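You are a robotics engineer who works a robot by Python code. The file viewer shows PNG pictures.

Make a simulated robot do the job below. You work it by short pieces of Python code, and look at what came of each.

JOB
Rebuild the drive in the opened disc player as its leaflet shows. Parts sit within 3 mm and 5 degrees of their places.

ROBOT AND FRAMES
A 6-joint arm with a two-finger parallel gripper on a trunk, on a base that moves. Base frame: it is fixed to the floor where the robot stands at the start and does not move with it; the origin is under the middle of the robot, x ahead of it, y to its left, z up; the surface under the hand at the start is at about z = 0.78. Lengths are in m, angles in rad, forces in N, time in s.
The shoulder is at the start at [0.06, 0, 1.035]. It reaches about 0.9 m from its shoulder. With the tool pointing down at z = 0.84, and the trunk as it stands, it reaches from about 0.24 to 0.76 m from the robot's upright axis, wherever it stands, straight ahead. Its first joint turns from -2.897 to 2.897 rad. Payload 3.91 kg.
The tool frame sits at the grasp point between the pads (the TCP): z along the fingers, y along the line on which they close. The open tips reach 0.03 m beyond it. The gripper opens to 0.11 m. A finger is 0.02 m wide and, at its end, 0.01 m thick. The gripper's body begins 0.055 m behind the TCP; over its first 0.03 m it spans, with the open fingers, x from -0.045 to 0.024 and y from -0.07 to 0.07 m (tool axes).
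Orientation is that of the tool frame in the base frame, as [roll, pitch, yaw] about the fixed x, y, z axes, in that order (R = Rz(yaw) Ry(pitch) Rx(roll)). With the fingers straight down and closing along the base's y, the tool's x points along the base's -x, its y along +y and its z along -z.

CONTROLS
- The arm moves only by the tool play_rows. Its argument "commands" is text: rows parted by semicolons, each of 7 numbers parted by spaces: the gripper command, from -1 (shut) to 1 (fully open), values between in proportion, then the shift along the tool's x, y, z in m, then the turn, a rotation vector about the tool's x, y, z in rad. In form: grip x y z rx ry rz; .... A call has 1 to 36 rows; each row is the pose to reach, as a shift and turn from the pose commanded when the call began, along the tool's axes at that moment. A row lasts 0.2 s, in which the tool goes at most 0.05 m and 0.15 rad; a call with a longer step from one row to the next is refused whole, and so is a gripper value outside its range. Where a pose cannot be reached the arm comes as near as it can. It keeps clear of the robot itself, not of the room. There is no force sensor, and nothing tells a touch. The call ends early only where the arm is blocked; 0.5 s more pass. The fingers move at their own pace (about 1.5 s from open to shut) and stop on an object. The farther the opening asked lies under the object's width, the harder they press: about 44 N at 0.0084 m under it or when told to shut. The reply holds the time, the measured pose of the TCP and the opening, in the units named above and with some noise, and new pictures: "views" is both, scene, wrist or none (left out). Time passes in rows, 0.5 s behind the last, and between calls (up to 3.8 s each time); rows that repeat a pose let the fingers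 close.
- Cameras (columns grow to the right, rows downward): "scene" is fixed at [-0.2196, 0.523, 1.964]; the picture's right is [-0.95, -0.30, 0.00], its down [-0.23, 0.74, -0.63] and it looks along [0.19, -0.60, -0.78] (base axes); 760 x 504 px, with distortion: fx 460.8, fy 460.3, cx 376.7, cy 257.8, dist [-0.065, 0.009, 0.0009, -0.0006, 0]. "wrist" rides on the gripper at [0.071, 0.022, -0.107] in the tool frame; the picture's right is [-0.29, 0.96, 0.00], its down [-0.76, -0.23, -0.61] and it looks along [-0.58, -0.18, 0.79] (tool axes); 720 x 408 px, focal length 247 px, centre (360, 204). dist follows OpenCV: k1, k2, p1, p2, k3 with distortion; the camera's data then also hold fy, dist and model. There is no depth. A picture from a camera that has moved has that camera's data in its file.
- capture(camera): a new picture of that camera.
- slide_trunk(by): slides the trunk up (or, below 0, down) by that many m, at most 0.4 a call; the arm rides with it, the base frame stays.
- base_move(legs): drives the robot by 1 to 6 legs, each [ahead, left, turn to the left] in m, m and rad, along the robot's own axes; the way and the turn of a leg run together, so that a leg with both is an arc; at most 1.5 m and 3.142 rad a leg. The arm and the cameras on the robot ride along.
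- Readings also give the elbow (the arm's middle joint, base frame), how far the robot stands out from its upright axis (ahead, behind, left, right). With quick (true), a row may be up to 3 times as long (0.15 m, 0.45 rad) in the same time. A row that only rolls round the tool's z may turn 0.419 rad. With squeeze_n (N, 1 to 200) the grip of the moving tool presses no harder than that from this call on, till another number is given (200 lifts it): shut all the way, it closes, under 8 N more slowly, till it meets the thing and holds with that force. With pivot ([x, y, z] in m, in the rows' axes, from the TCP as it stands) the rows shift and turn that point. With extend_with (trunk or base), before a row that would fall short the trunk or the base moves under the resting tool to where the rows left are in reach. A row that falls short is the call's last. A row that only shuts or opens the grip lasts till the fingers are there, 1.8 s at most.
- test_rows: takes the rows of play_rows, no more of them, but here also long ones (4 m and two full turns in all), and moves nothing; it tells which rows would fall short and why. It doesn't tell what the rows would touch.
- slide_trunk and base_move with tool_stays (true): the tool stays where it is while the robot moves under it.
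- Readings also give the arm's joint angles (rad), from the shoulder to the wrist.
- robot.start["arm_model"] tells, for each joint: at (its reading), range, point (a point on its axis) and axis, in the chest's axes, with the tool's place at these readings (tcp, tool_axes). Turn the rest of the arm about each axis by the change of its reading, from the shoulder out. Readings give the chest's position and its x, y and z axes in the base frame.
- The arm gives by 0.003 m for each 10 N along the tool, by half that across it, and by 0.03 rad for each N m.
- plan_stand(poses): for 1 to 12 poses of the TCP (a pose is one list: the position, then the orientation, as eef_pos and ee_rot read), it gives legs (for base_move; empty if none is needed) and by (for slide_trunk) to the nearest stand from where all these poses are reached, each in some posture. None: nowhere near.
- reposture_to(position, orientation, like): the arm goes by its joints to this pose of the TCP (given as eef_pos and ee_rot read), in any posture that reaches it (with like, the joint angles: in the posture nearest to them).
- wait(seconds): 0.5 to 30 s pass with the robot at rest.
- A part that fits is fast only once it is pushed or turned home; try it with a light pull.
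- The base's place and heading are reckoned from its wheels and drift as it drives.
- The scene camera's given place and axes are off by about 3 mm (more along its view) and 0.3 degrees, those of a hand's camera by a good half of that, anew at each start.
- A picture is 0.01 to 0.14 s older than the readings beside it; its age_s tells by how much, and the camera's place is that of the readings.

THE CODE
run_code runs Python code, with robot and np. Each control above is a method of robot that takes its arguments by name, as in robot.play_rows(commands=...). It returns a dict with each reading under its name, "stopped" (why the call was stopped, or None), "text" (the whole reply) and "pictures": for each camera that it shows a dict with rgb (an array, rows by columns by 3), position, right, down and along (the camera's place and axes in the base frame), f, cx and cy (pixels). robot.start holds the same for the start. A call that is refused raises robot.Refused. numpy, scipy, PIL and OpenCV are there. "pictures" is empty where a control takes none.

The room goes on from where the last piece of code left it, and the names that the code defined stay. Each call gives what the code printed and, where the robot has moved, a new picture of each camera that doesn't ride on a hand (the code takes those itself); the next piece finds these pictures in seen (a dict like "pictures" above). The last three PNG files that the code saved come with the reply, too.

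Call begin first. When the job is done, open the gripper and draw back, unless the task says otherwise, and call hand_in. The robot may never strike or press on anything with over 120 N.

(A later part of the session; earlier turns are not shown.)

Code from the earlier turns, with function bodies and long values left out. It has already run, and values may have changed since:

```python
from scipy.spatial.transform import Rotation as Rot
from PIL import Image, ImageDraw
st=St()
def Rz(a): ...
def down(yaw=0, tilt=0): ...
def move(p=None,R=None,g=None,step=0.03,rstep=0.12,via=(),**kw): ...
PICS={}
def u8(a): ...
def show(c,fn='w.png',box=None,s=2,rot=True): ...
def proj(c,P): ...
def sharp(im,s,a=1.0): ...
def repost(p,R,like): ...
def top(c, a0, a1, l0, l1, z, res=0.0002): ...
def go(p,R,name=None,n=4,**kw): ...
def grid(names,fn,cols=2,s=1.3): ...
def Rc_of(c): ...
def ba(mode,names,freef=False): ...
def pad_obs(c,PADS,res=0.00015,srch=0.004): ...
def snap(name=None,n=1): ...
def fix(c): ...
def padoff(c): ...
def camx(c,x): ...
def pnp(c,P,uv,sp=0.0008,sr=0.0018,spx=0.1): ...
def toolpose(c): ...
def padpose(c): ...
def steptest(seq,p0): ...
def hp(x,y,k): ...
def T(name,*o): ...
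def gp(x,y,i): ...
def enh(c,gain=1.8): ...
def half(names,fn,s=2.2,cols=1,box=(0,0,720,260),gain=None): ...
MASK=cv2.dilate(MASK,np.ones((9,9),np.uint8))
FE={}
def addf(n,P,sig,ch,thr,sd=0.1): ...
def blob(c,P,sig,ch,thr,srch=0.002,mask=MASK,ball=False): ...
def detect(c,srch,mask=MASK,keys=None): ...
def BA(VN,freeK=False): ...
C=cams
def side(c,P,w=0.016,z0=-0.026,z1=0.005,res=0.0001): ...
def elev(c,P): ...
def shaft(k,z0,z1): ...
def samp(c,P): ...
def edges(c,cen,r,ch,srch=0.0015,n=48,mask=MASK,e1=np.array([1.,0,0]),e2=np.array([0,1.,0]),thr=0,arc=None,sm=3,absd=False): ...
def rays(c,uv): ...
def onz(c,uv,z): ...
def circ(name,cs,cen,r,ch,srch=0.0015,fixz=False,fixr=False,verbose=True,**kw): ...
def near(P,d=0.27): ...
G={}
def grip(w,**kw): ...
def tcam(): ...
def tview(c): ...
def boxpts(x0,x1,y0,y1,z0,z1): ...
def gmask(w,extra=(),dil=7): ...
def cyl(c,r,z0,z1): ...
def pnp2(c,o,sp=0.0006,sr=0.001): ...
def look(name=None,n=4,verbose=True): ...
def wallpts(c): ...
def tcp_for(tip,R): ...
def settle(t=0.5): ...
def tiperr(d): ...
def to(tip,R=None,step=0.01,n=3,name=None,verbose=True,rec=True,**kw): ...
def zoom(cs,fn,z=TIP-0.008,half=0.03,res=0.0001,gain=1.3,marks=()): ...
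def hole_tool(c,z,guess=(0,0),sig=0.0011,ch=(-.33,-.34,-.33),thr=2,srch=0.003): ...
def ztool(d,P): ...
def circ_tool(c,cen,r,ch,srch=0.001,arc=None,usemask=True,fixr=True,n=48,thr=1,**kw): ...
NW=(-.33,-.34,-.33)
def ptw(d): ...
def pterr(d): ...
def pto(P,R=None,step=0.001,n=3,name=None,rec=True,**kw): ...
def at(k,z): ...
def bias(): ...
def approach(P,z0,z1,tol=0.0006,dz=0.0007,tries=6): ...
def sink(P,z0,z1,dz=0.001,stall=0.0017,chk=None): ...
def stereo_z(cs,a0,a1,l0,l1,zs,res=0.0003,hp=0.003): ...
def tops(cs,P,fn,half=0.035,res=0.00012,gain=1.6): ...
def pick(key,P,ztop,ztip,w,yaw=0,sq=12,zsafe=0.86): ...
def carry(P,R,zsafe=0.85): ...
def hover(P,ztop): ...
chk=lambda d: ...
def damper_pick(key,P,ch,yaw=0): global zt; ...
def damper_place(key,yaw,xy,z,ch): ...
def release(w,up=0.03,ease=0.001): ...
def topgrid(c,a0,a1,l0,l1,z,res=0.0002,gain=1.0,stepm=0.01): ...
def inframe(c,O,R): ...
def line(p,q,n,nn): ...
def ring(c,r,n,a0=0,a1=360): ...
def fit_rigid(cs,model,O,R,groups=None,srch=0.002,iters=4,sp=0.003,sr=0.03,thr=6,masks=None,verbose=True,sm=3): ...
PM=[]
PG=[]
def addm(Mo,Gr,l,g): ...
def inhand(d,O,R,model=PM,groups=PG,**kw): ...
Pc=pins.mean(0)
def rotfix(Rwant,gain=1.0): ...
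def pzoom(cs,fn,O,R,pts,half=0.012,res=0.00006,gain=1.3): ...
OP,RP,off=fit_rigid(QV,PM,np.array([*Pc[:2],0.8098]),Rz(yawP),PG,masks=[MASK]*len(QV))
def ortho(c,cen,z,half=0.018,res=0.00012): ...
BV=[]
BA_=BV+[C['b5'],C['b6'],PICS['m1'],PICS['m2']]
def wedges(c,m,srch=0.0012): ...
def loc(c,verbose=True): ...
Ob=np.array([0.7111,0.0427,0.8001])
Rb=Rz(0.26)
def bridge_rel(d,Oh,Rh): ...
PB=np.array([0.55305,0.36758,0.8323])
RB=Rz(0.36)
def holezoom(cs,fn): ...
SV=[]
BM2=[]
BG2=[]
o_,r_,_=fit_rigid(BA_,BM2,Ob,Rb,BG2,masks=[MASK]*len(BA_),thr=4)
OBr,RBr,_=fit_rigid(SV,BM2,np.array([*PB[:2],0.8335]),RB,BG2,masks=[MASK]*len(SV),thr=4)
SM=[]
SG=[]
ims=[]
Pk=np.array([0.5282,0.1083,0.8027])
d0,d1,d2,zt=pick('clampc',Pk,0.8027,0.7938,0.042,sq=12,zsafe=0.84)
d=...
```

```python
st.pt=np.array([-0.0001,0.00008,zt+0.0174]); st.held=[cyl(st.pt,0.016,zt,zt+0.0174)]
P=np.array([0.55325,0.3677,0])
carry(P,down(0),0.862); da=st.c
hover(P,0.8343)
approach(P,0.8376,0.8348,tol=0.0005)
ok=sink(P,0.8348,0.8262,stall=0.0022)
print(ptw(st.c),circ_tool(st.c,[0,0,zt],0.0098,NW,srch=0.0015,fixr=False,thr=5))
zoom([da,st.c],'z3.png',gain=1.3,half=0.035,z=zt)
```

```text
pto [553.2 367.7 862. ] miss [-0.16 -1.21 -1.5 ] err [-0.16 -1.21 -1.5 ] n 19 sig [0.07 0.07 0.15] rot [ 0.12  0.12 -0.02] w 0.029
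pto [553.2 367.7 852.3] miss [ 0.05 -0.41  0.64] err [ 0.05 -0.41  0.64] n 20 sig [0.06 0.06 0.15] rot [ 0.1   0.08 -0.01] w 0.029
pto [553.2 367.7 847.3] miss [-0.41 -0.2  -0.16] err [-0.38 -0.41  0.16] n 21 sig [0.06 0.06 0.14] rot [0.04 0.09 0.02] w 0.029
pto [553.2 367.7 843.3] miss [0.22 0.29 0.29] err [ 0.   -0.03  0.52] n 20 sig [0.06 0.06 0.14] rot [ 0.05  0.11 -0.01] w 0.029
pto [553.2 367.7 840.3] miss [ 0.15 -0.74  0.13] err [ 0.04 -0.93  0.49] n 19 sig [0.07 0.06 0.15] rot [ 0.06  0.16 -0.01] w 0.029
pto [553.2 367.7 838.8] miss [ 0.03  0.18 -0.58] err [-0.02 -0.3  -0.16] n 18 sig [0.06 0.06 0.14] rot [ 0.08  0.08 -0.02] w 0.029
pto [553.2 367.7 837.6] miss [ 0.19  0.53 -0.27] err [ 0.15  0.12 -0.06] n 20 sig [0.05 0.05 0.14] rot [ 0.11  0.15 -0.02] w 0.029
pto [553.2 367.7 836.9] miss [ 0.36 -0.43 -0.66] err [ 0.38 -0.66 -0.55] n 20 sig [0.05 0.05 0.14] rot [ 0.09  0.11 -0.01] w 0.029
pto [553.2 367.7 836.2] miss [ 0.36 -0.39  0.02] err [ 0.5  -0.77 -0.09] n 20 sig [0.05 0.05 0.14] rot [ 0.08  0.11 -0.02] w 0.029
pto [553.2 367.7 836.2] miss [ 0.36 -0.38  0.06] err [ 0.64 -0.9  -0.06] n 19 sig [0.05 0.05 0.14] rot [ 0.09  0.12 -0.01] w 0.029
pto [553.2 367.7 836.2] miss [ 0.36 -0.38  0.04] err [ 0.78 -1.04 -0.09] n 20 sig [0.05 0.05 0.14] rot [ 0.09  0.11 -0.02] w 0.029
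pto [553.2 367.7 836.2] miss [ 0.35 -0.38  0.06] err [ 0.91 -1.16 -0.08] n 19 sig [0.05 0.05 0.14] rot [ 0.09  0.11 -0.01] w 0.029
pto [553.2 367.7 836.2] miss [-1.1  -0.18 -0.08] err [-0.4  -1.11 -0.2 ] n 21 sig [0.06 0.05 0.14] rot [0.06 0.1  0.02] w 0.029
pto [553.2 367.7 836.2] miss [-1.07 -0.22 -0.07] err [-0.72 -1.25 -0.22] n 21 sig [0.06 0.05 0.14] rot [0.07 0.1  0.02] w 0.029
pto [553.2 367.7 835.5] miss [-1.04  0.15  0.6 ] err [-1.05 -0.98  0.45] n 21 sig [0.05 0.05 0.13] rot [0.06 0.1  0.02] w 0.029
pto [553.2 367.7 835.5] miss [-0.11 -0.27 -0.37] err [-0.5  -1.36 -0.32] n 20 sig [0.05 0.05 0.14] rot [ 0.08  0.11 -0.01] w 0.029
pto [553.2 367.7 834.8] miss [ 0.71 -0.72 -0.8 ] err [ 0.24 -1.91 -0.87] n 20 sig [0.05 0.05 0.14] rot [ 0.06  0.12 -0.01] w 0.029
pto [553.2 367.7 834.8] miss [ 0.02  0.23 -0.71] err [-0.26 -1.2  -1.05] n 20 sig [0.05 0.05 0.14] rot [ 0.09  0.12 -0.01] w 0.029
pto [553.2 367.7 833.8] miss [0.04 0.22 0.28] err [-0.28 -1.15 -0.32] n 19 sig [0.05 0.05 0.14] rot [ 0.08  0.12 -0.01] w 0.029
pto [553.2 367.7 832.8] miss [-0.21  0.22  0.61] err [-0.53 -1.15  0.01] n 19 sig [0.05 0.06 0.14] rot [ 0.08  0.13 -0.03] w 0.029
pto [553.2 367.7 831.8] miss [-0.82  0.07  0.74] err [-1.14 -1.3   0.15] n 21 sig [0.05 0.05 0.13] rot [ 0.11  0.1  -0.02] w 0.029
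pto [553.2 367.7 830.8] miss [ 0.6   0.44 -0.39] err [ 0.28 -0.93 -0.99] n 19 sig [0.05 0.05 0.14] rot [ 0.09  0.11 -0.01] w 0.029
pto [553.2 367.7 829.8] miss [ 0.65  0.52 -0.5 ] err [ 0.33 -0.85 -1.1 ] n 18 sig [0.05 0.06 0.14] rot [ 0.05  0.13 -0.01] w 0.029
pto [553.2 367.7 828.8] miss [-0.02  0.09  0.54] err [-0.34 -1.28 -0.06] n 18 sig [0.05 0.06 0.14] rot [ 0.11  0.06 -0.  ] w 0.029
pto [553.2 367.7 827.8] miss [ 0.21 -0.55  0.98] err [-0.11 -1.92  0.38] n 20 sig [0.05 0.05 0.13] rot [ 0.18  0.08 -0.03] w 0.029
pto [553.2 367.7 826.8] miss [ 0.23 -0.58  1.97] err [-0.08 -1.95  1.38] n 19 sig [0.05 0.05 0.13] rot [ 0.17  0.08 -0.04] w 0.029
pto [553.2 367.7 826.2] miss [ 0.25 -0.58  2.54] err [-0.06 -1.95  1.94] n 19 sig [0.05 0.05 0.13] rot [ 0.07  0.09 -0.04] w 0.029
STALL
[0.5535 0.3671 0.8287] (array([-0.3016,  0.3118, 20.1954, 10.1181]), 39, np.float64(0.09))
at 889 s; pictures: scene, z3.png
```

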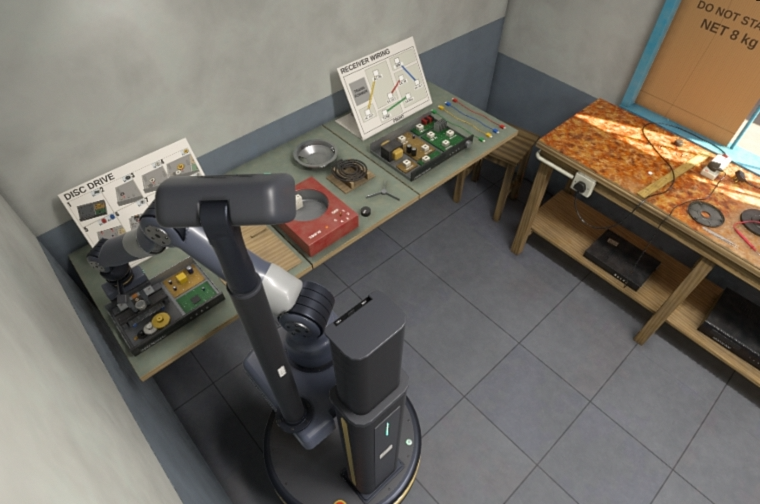

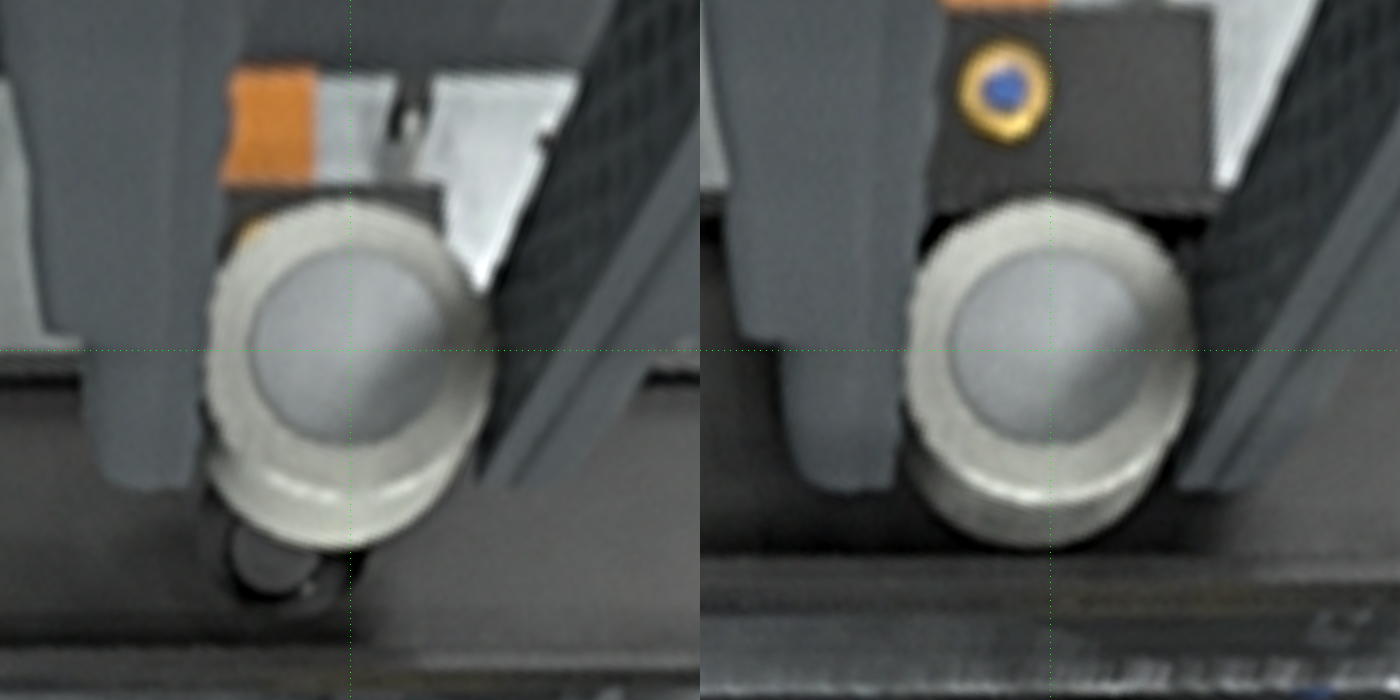

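```python
for z in (0.8245,0.823): d=pto([P[0],P[1],z],rec=False); print('   bottom',(ptw(d)*1000).round(2))
for z in (0.827,0.8295,0.8315):
    d=pto([P[0],P[1],z],rec=False); print('   bottom',(ptw(d)*1000).round(2),circ_tool(d,[0,0,zt],0.0098,NW,srch=0.0015,fixr=False,thr=5))
dp=st.c
o_,r_,_=fit_rigid([dp],BM2,OBr,RBr,BG2,masks=[dp['mask']],thr=4,sr=0.002)
for z in (0.830,0.8285,0.827,0.826): d=pto([P[0],P[1],z],rec=False); print('   bottom',(ptw(d)*1000).round(2))
o_,r_,_=fit_rigid([d],BM2,OBr,RBr,BG2,masks=[d['mask']],thr=4,sr=0.002)
```

```text
pto [553.2 367.7 824.5] miss [ 0.28 -0.53  4.22] err [-0.04 -1.9   3.62] n 19 sig [0.05 0.06 0.14] rot [ 0.1   0.04 -0.02] w 0.029
   bottom [553.53 367.17 828.72]
pto [553.2 367.7 823. ] miss [ 0.51 -0.47  4.07] err [ 0.19 -1.84  3.47] n 19 sig [0.05 0.05 0.13] rot [ 0.04 -0.02 -0.03] w 0.029
   bottom [553.76 367.23 827.07]
pto [553.2 367.7 827. ] miss [ 0.43 -0.39  0.13] err [ 0.11 -1.76 -0.47] n 17 sig [0.06 0.06 0.14] rot [ 0.06  0.1  -0.01] w 0.0293
   bottom [553.68 367.31 827.13] (array([-1.0036,  0.0242, 20.1954, 10.2446]), 42, np.float64(0.07))
pto [553.2 367.7 829.5] miss [-0.24  0.3   0.68] err [-0.56 -1.07  0.08] n 18 sig [0.05 0.05 0.13] rot [ 0.09  0.11 -0.03] w 0.0293
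   bottom [553.01 368.   830.18] (array([-0.9904,  0.0518, 20.1954, 10.2342]), 41, np.float64(0.07))
pto [553.2 367.7 831.5] miss [-0.77 -0.05  0.8 ] err [-1.09 -1.41  0.21] n 21 sig [0.05 0.05 0.13] rot [ 0.05  0.12 -0.02] w 0.0293
   bottom [552.48 367.65 832.3 ] (array([-0.9942,  0.0307, 20.1954, 10.2457]), 41, np.float64(0.08))
O [553.05 368.03 834.93] +- [0.77 0.23 1.49] rot+- [0.09 0.11 0.04] n 59 mad 0.062 off [ 0.   -0.11 -0.47]
pto [553.2 367.7 830. ] miss [ 0.01 -0.2   0.81] err [-0.31 -1.56  0.22] n 19 sig [0.06 0.06 0.14] rot [0.07 0.08 0.  ] w 0.0293
   bottom [553.26 367.5  830.81]
pto [553.2 367.7 828.5] miss [-0.32 -0.1  -0.36] err [-0.63 -1.47 -0.95] n 17 sig [0.05 0.06 0.13] rot [ 0.03  0.12 -0.03] w 0.0293
   bottom [552.93 367.6  828.14]
pto [553.2 367.7 827. ] miss [-0.31  0.27  0.4 ] err [-0.63 -1.09 -0.2 ] n 19 sig [0.05 0.05 0.13] rot [ 0.1   0.08 -0.01] w 0.0293
   bottom [552.94 367.97 827.4 ]
pto [553.2 367.7 826. ] miss [ 0.56 -0.21  1.09] err [ 0.24 -1.58  0.49] n 20 sig [0.05 0.05 0.13] rot [ 0.05  0.13 -0.03] w 0.0293
   bottom [553.81 367.49 827.09]
O [553.27 367.95 834.66] +- [0.77 0.23 1.45] rot+- [0.09 0.11 0.04] n 59 mad 0.039 off [ 0.   -0.07 -0.39]
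at 900 s; pictures: scene
```

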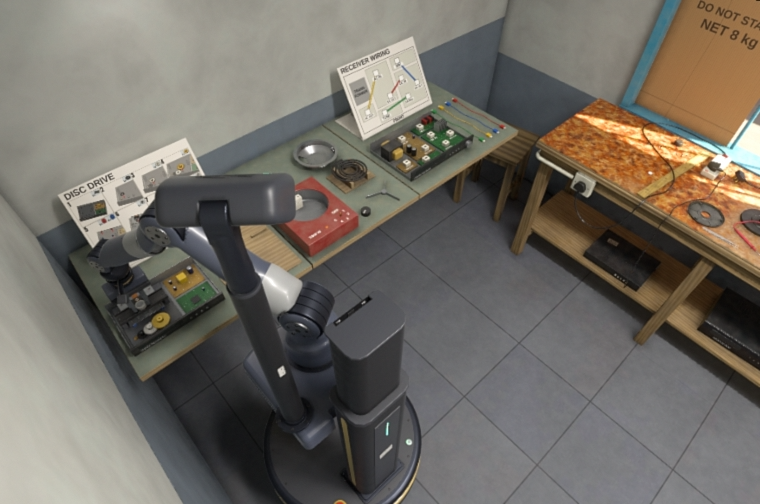

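```python
release(0.038,0.05,0.001); grip(0.11)
FV=[]
for n,p,y in (('e1',[0.58,0.36,0.90],0),('e2',[0.51,0.33,0.895],0),('e3',[0.54,0.33,0.895],60),('e4',[0.53,0.35,0.895],120),('e5',[0.52,0.35,0.895],180),('e6',[0.60,0.35,0.90],180)):
    go(p,down(y)); FV.append(look(n,8))
print('target hole',OBr*1000)
circ('clamp inner',FV,np.array([0.5533,0.3677,0.8465]),0.0098,NW,0.0015,thr=5)
fit_rigid(FV,BM2,OBr,RBr,BG2,masks=[MASK]*len(FV),thr=4)
PM2=[m for m,g in zip(PM,PG) if (g==0 and m[0][0]>0.005) or g==3]; PG2=[0 if g==0 else 1 for m,g in zip(PM,PG) if (g==0 and m[0][0]>0.005) or g==3]
o_,r_,_=fit_rigid(FV,PM2,OP,RP,PG2,masks=[MASK]*len(FV)); print(Rot.from_matrix(r_).as_euler('ZYX',degrees=True),'pins centre',Pc*1000)
circ('yellow',FV,at('pin3',0.8087),0.0264,(1,0,-1),0.001,arc=lambda t:t>-0.1,thr=5); print(FE['pin3']['P']*1000)
circ('white',FV,at('pin2',0.8041),0.0205,(0,0,1),0.001,arc=lambda t:t>-0.1,thr=10); print(FE['pin2']['P']*1000)
move([0.52,0.32,0.92],down(90)); move([0.52,0.32,0.95],down(0))
go([0.50,0.33,0.92],down(0,25)); e7=look('e7',8)
go([0.60,0.33,0.98],down(0)); e8=look('e8',8)
a=u8(sharp(top(e8,0.435,0.66,0.15,0.47,0.815,0.0003),4,.8)*1.35)
b=np.array(Image.fromarray(enh(e7,1.7)).crop((150,0,600,260)).rotate(180).resize((1298,750),Image.BICUBIC))
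Image.fromarray(np.hstack([a[:749],b[:749]])).save('f1.png')
```

```text
p [0.5767 0.3593 0.9008] err mm [-3.27 -0.75  0.8 ] deg [ 0.09 -0.   -0.04] w 0.11 q [-0.54  0.92  0.    1.1   0.    1.12  0.55] t 908.9
loc n 18 med 0.035 tip [578.7  358.37 872.16] sig [0.09 0.08 0.14] tip-cmd [-1.3  -1.63  1.56] rot [ 0.12  0.03 -0.06]
 p [0.5111 0.3298 0.8938] err mm [ 1.11 -0.17 -1.2 ] deg [ 0.15  0.11 -0.04] w 0.11 q [-0.56  0.77  0.    1.41  0.    0.96  0.57] t 910.5
loc n 17 med 0.07 tip [511.63 329.75 865.86] sig [0.07 0.07 0.12] tip-cmd [ 1.63 -0.25  0.26] rot [ 0.08  0.03 -0.07]
 p [0.5393 0.3271 0.8945] err mm [-0.65 -2.9  -0.5 ] deg [-0.15  0.19 -0.22] w 0.11 q [-0.52  0.82  0.    1.32  0.    1.01 -0.5 ] t 913.1
loc n 12 med 0.11 tip [540.44 326.85 865.13] sig [0.08 0.07 0.16] tip-cmd [ 0.44 -3.15 -0.47] rot [-0.14  0.27 -0.2 ]
 p [0.5294 0.3492 0.8948] err mm [-0.57 -0.78 -0.2 ] deg [-0.07  0.   -0.28] w 0.11 q [-0.57  0.83  0.    1.31 -0.    1.01 -1.5 ] t 915.7
loc n 4 med 0.175 tip [531.51 348.89 865.72] sig [0.09 0.08 0.17] tip-cmd [ 1.51 -1.11  0.12] rot [-0.19  0.07 -0.35]
 p [0.5187 0.3493 0.8944] err mm [-1.29 -0.67 -0.6 ] deg [-0.09  0.23 -0.07] w 0.11 q [-0.58  0.81  0.    1.34  0.    1.   -2.54] t 918.4
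loc n 13 med 0.07 tip [520.64 349.51 865.62] sig [0.09 0.08 0.13] tip-cmd [ 0.64 -0.49  0.02] rot [-0.1   0.15 -0.13]
 p [0.5974 0.3469 0.8988] err mm [-2.61 -3.11 -1.2 ] deg [-0.09  0.23 -0.07] w 0.11 q [-0.5   0.95  0.    1.04  0.    1.15 -2.62] t 920.0
loc n 11 med 0.11 tip [599.99 346.64 870.2 ] sig [0.11 0.11 0.15] tip-cmd [-0.01 -3.36 -0.4 ] rot [-0.06  0.28 -0.18]
target hole [553.282  367.7046 834.4206]
clamp inner [552.94 368.   846.42   9.73] views 6 n 290 mad 0.081
O [553.38 367.49 834.86] +- [0.01 0.02 0.02] rot+- [0.03 0.05 0.01] n 431 mad 0.132 off [ 0.92 -0.11 -0.5 ]
O [580.87 368.43 809.59] +- [0.02 0.02 0.04] rot+- [0.04 0.05 0.03] n 232 mad 0.081 off [ 0.21 -0.16]
[ 0.3906 -0.572   0.0768] pins centre [580.0696 367.6586 816.6213]
yellow [491.31 345.33 809.65  26.2 ] views 5 n 114 mad 0.182
[491.1879 344.8577 817.6236]
white [490.83 379.78 804.92  20.55] views 4 n 81 mad 0.095
[490.9706 379.4292 813.0953]
 p [0.4999 0.3292 0.9201] err mm [-0.09 -0.82  0.1 ] deg [-0.03  0.08 -0.34] w 0.11 q [-0.69  0.6   0.    1.7  -0.53  0.56  1.12] t 928.3
loc n 18 med 0.060000000000000005 tip [512.69 328.33 892.77] sig [0.09 0.09 0.12] tip-cmd [ 0.26 -1.67 -0.59] rot [ 0.01  0.12 -0.25]
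 p [0.6005 0.3274 0.9805] err mm [ 0.46 -2.63  0.5 ] deg [0.03 0.17 0.13] w 0.11 q [-0.47  0.83  0.    1.    0.    1.31  0.48] t 930.1
loc n 14 med 0.04 tip [600.74 327.52 951.2 ] sig [0.15 0.15 0.22] tip-cmd [ 0.74 -2.48  0.6 ] rot [-0.05  0.29  0.11]
at 930 s; pictures: scene
```

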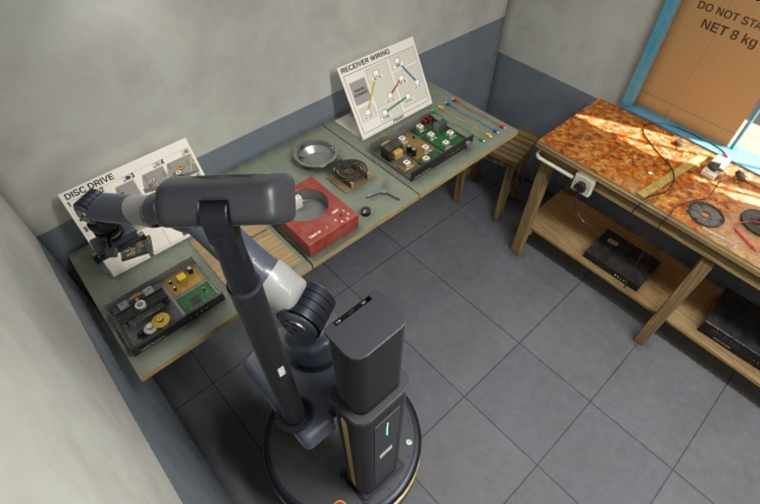

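View /workdir/runs/start0/f1.png

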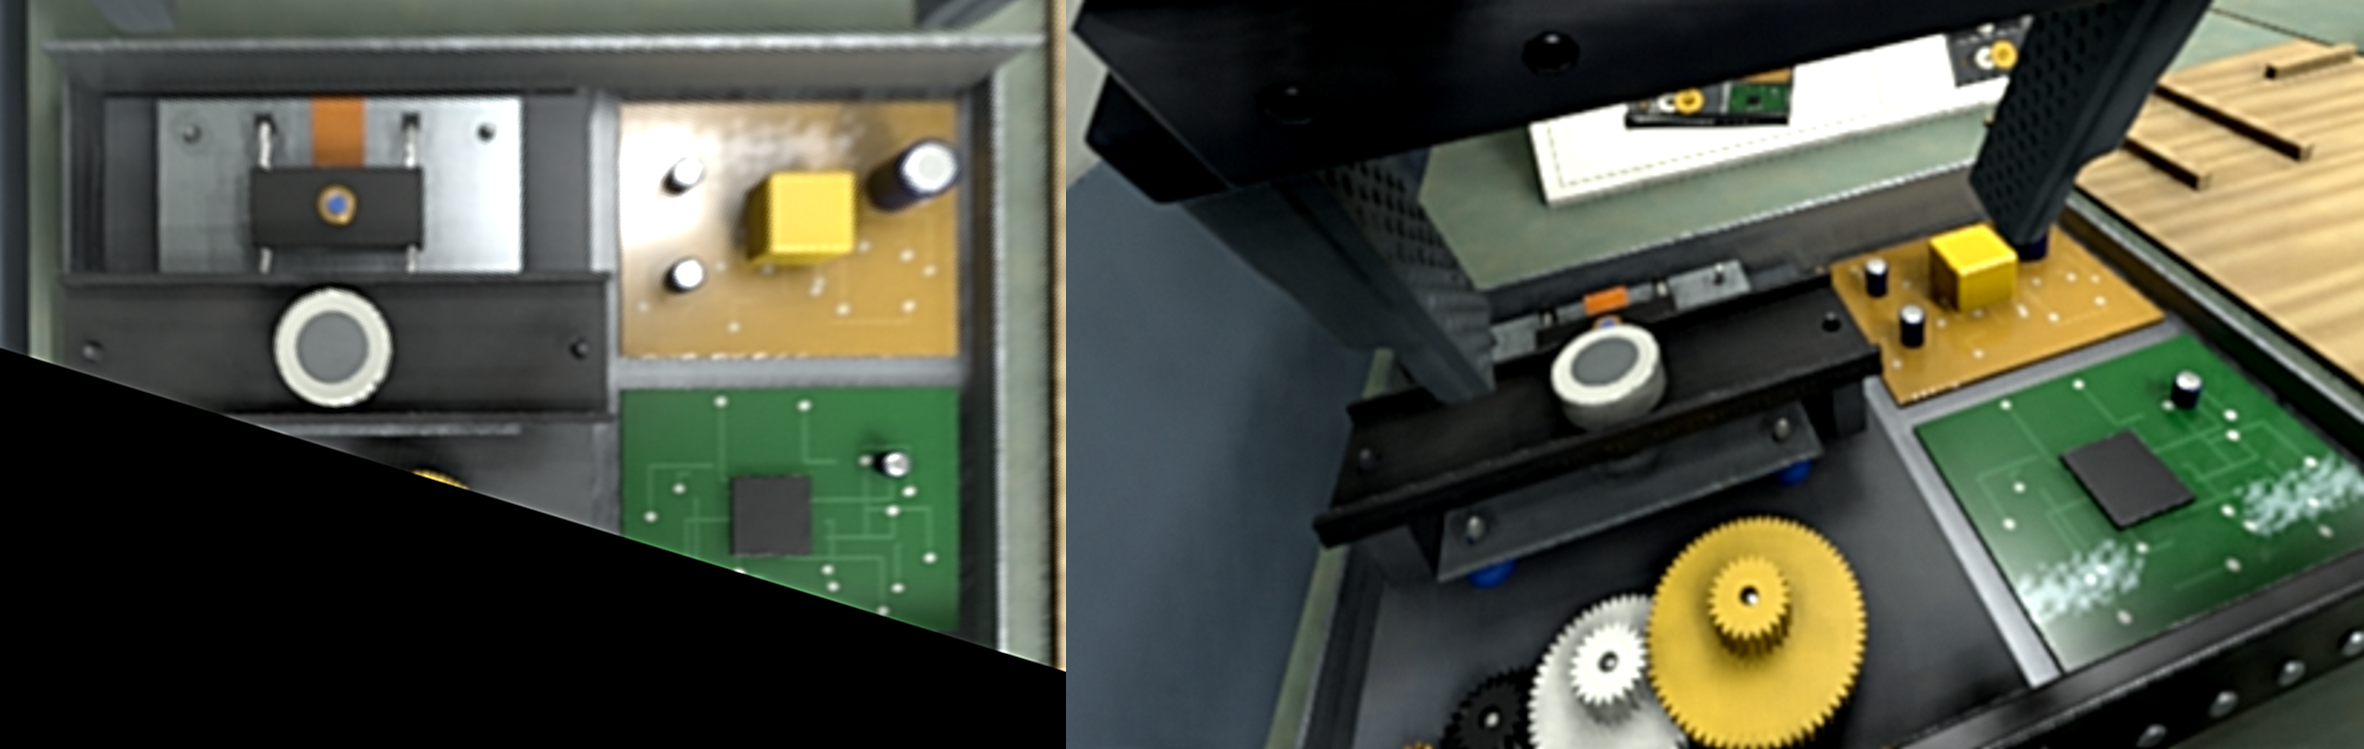

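```python
move([0.53,0.28,1.03],down(0)); go([0.46,0.24,1.06],down(0)); settle(2); d=look(n=4); show(d,'w4.png')
move([0.36,0.05,1.10],down(0)); settle(1); print(st.w)
```

```text
p [0.4582 0.2388 1.0616] err mm [-1.79 -1.2   1.6 ] deg [0.02 0.17 0.24] w 0.11 q [-0.44  0.32  0.    1.54  0.    1.29  0.45] t 932.8
loc n 0 med None tip [ 459.64  240.02 1033.02] sig [0. 0. 0.] tip-cmd [-0.36  0.02  2.42] rot [0.03 0.06 0.13]
0.11
at 938 s; pictures: scene, w4.png
```

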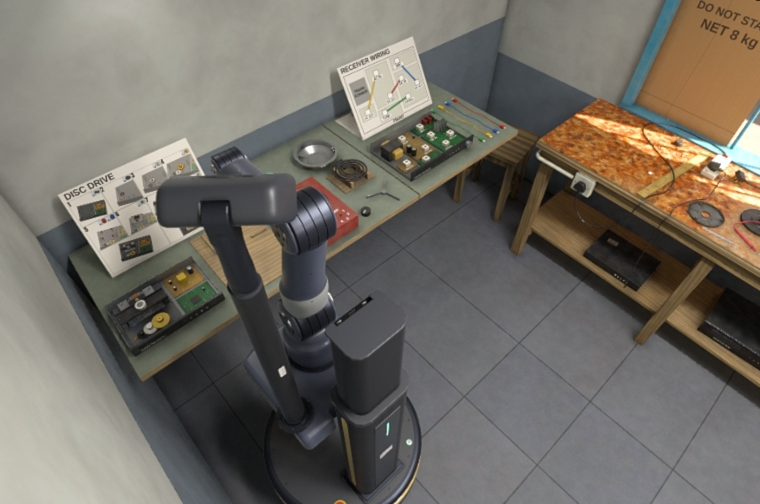

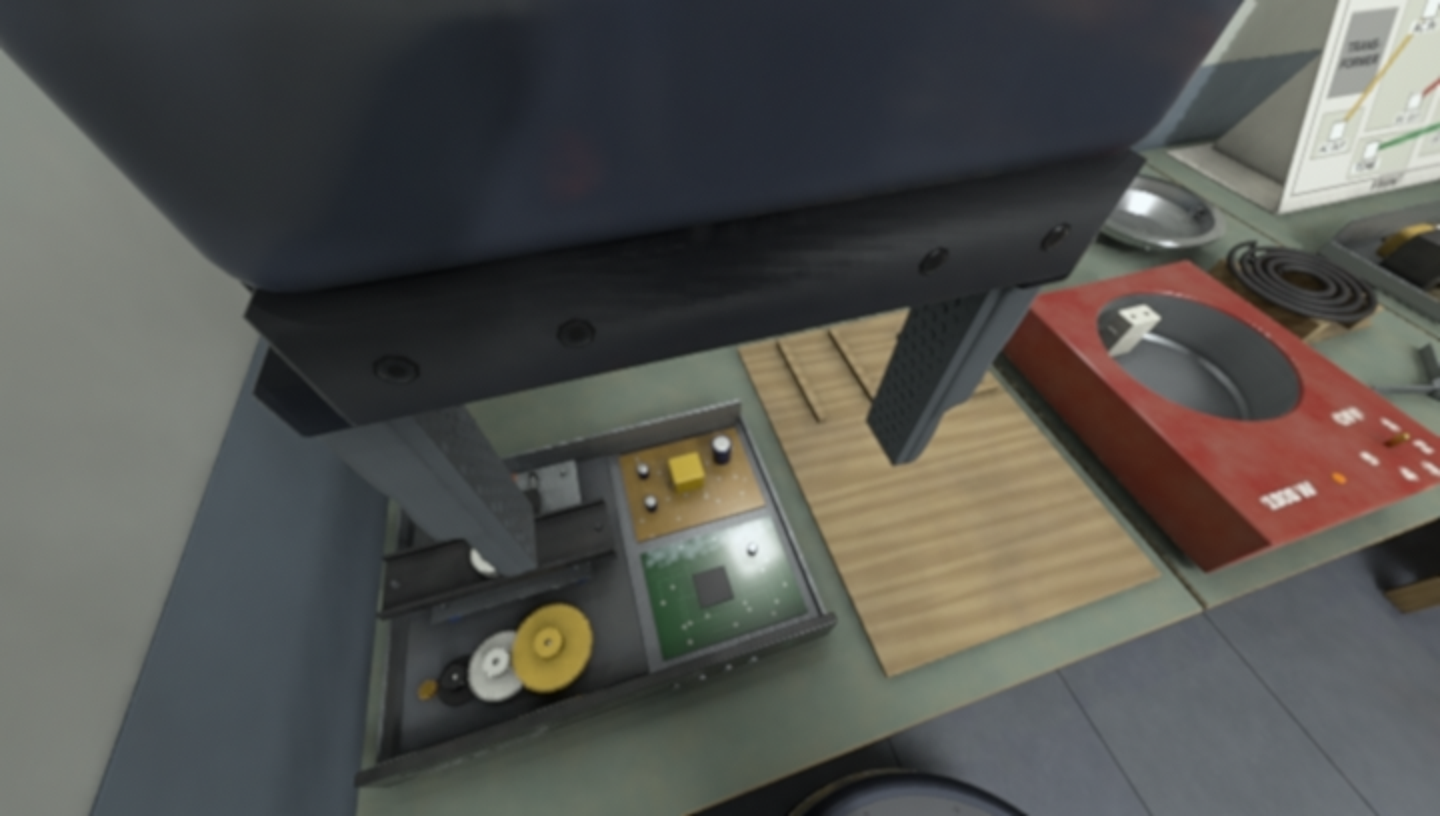

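Request:
hand_in()

```text
Handed in.
```

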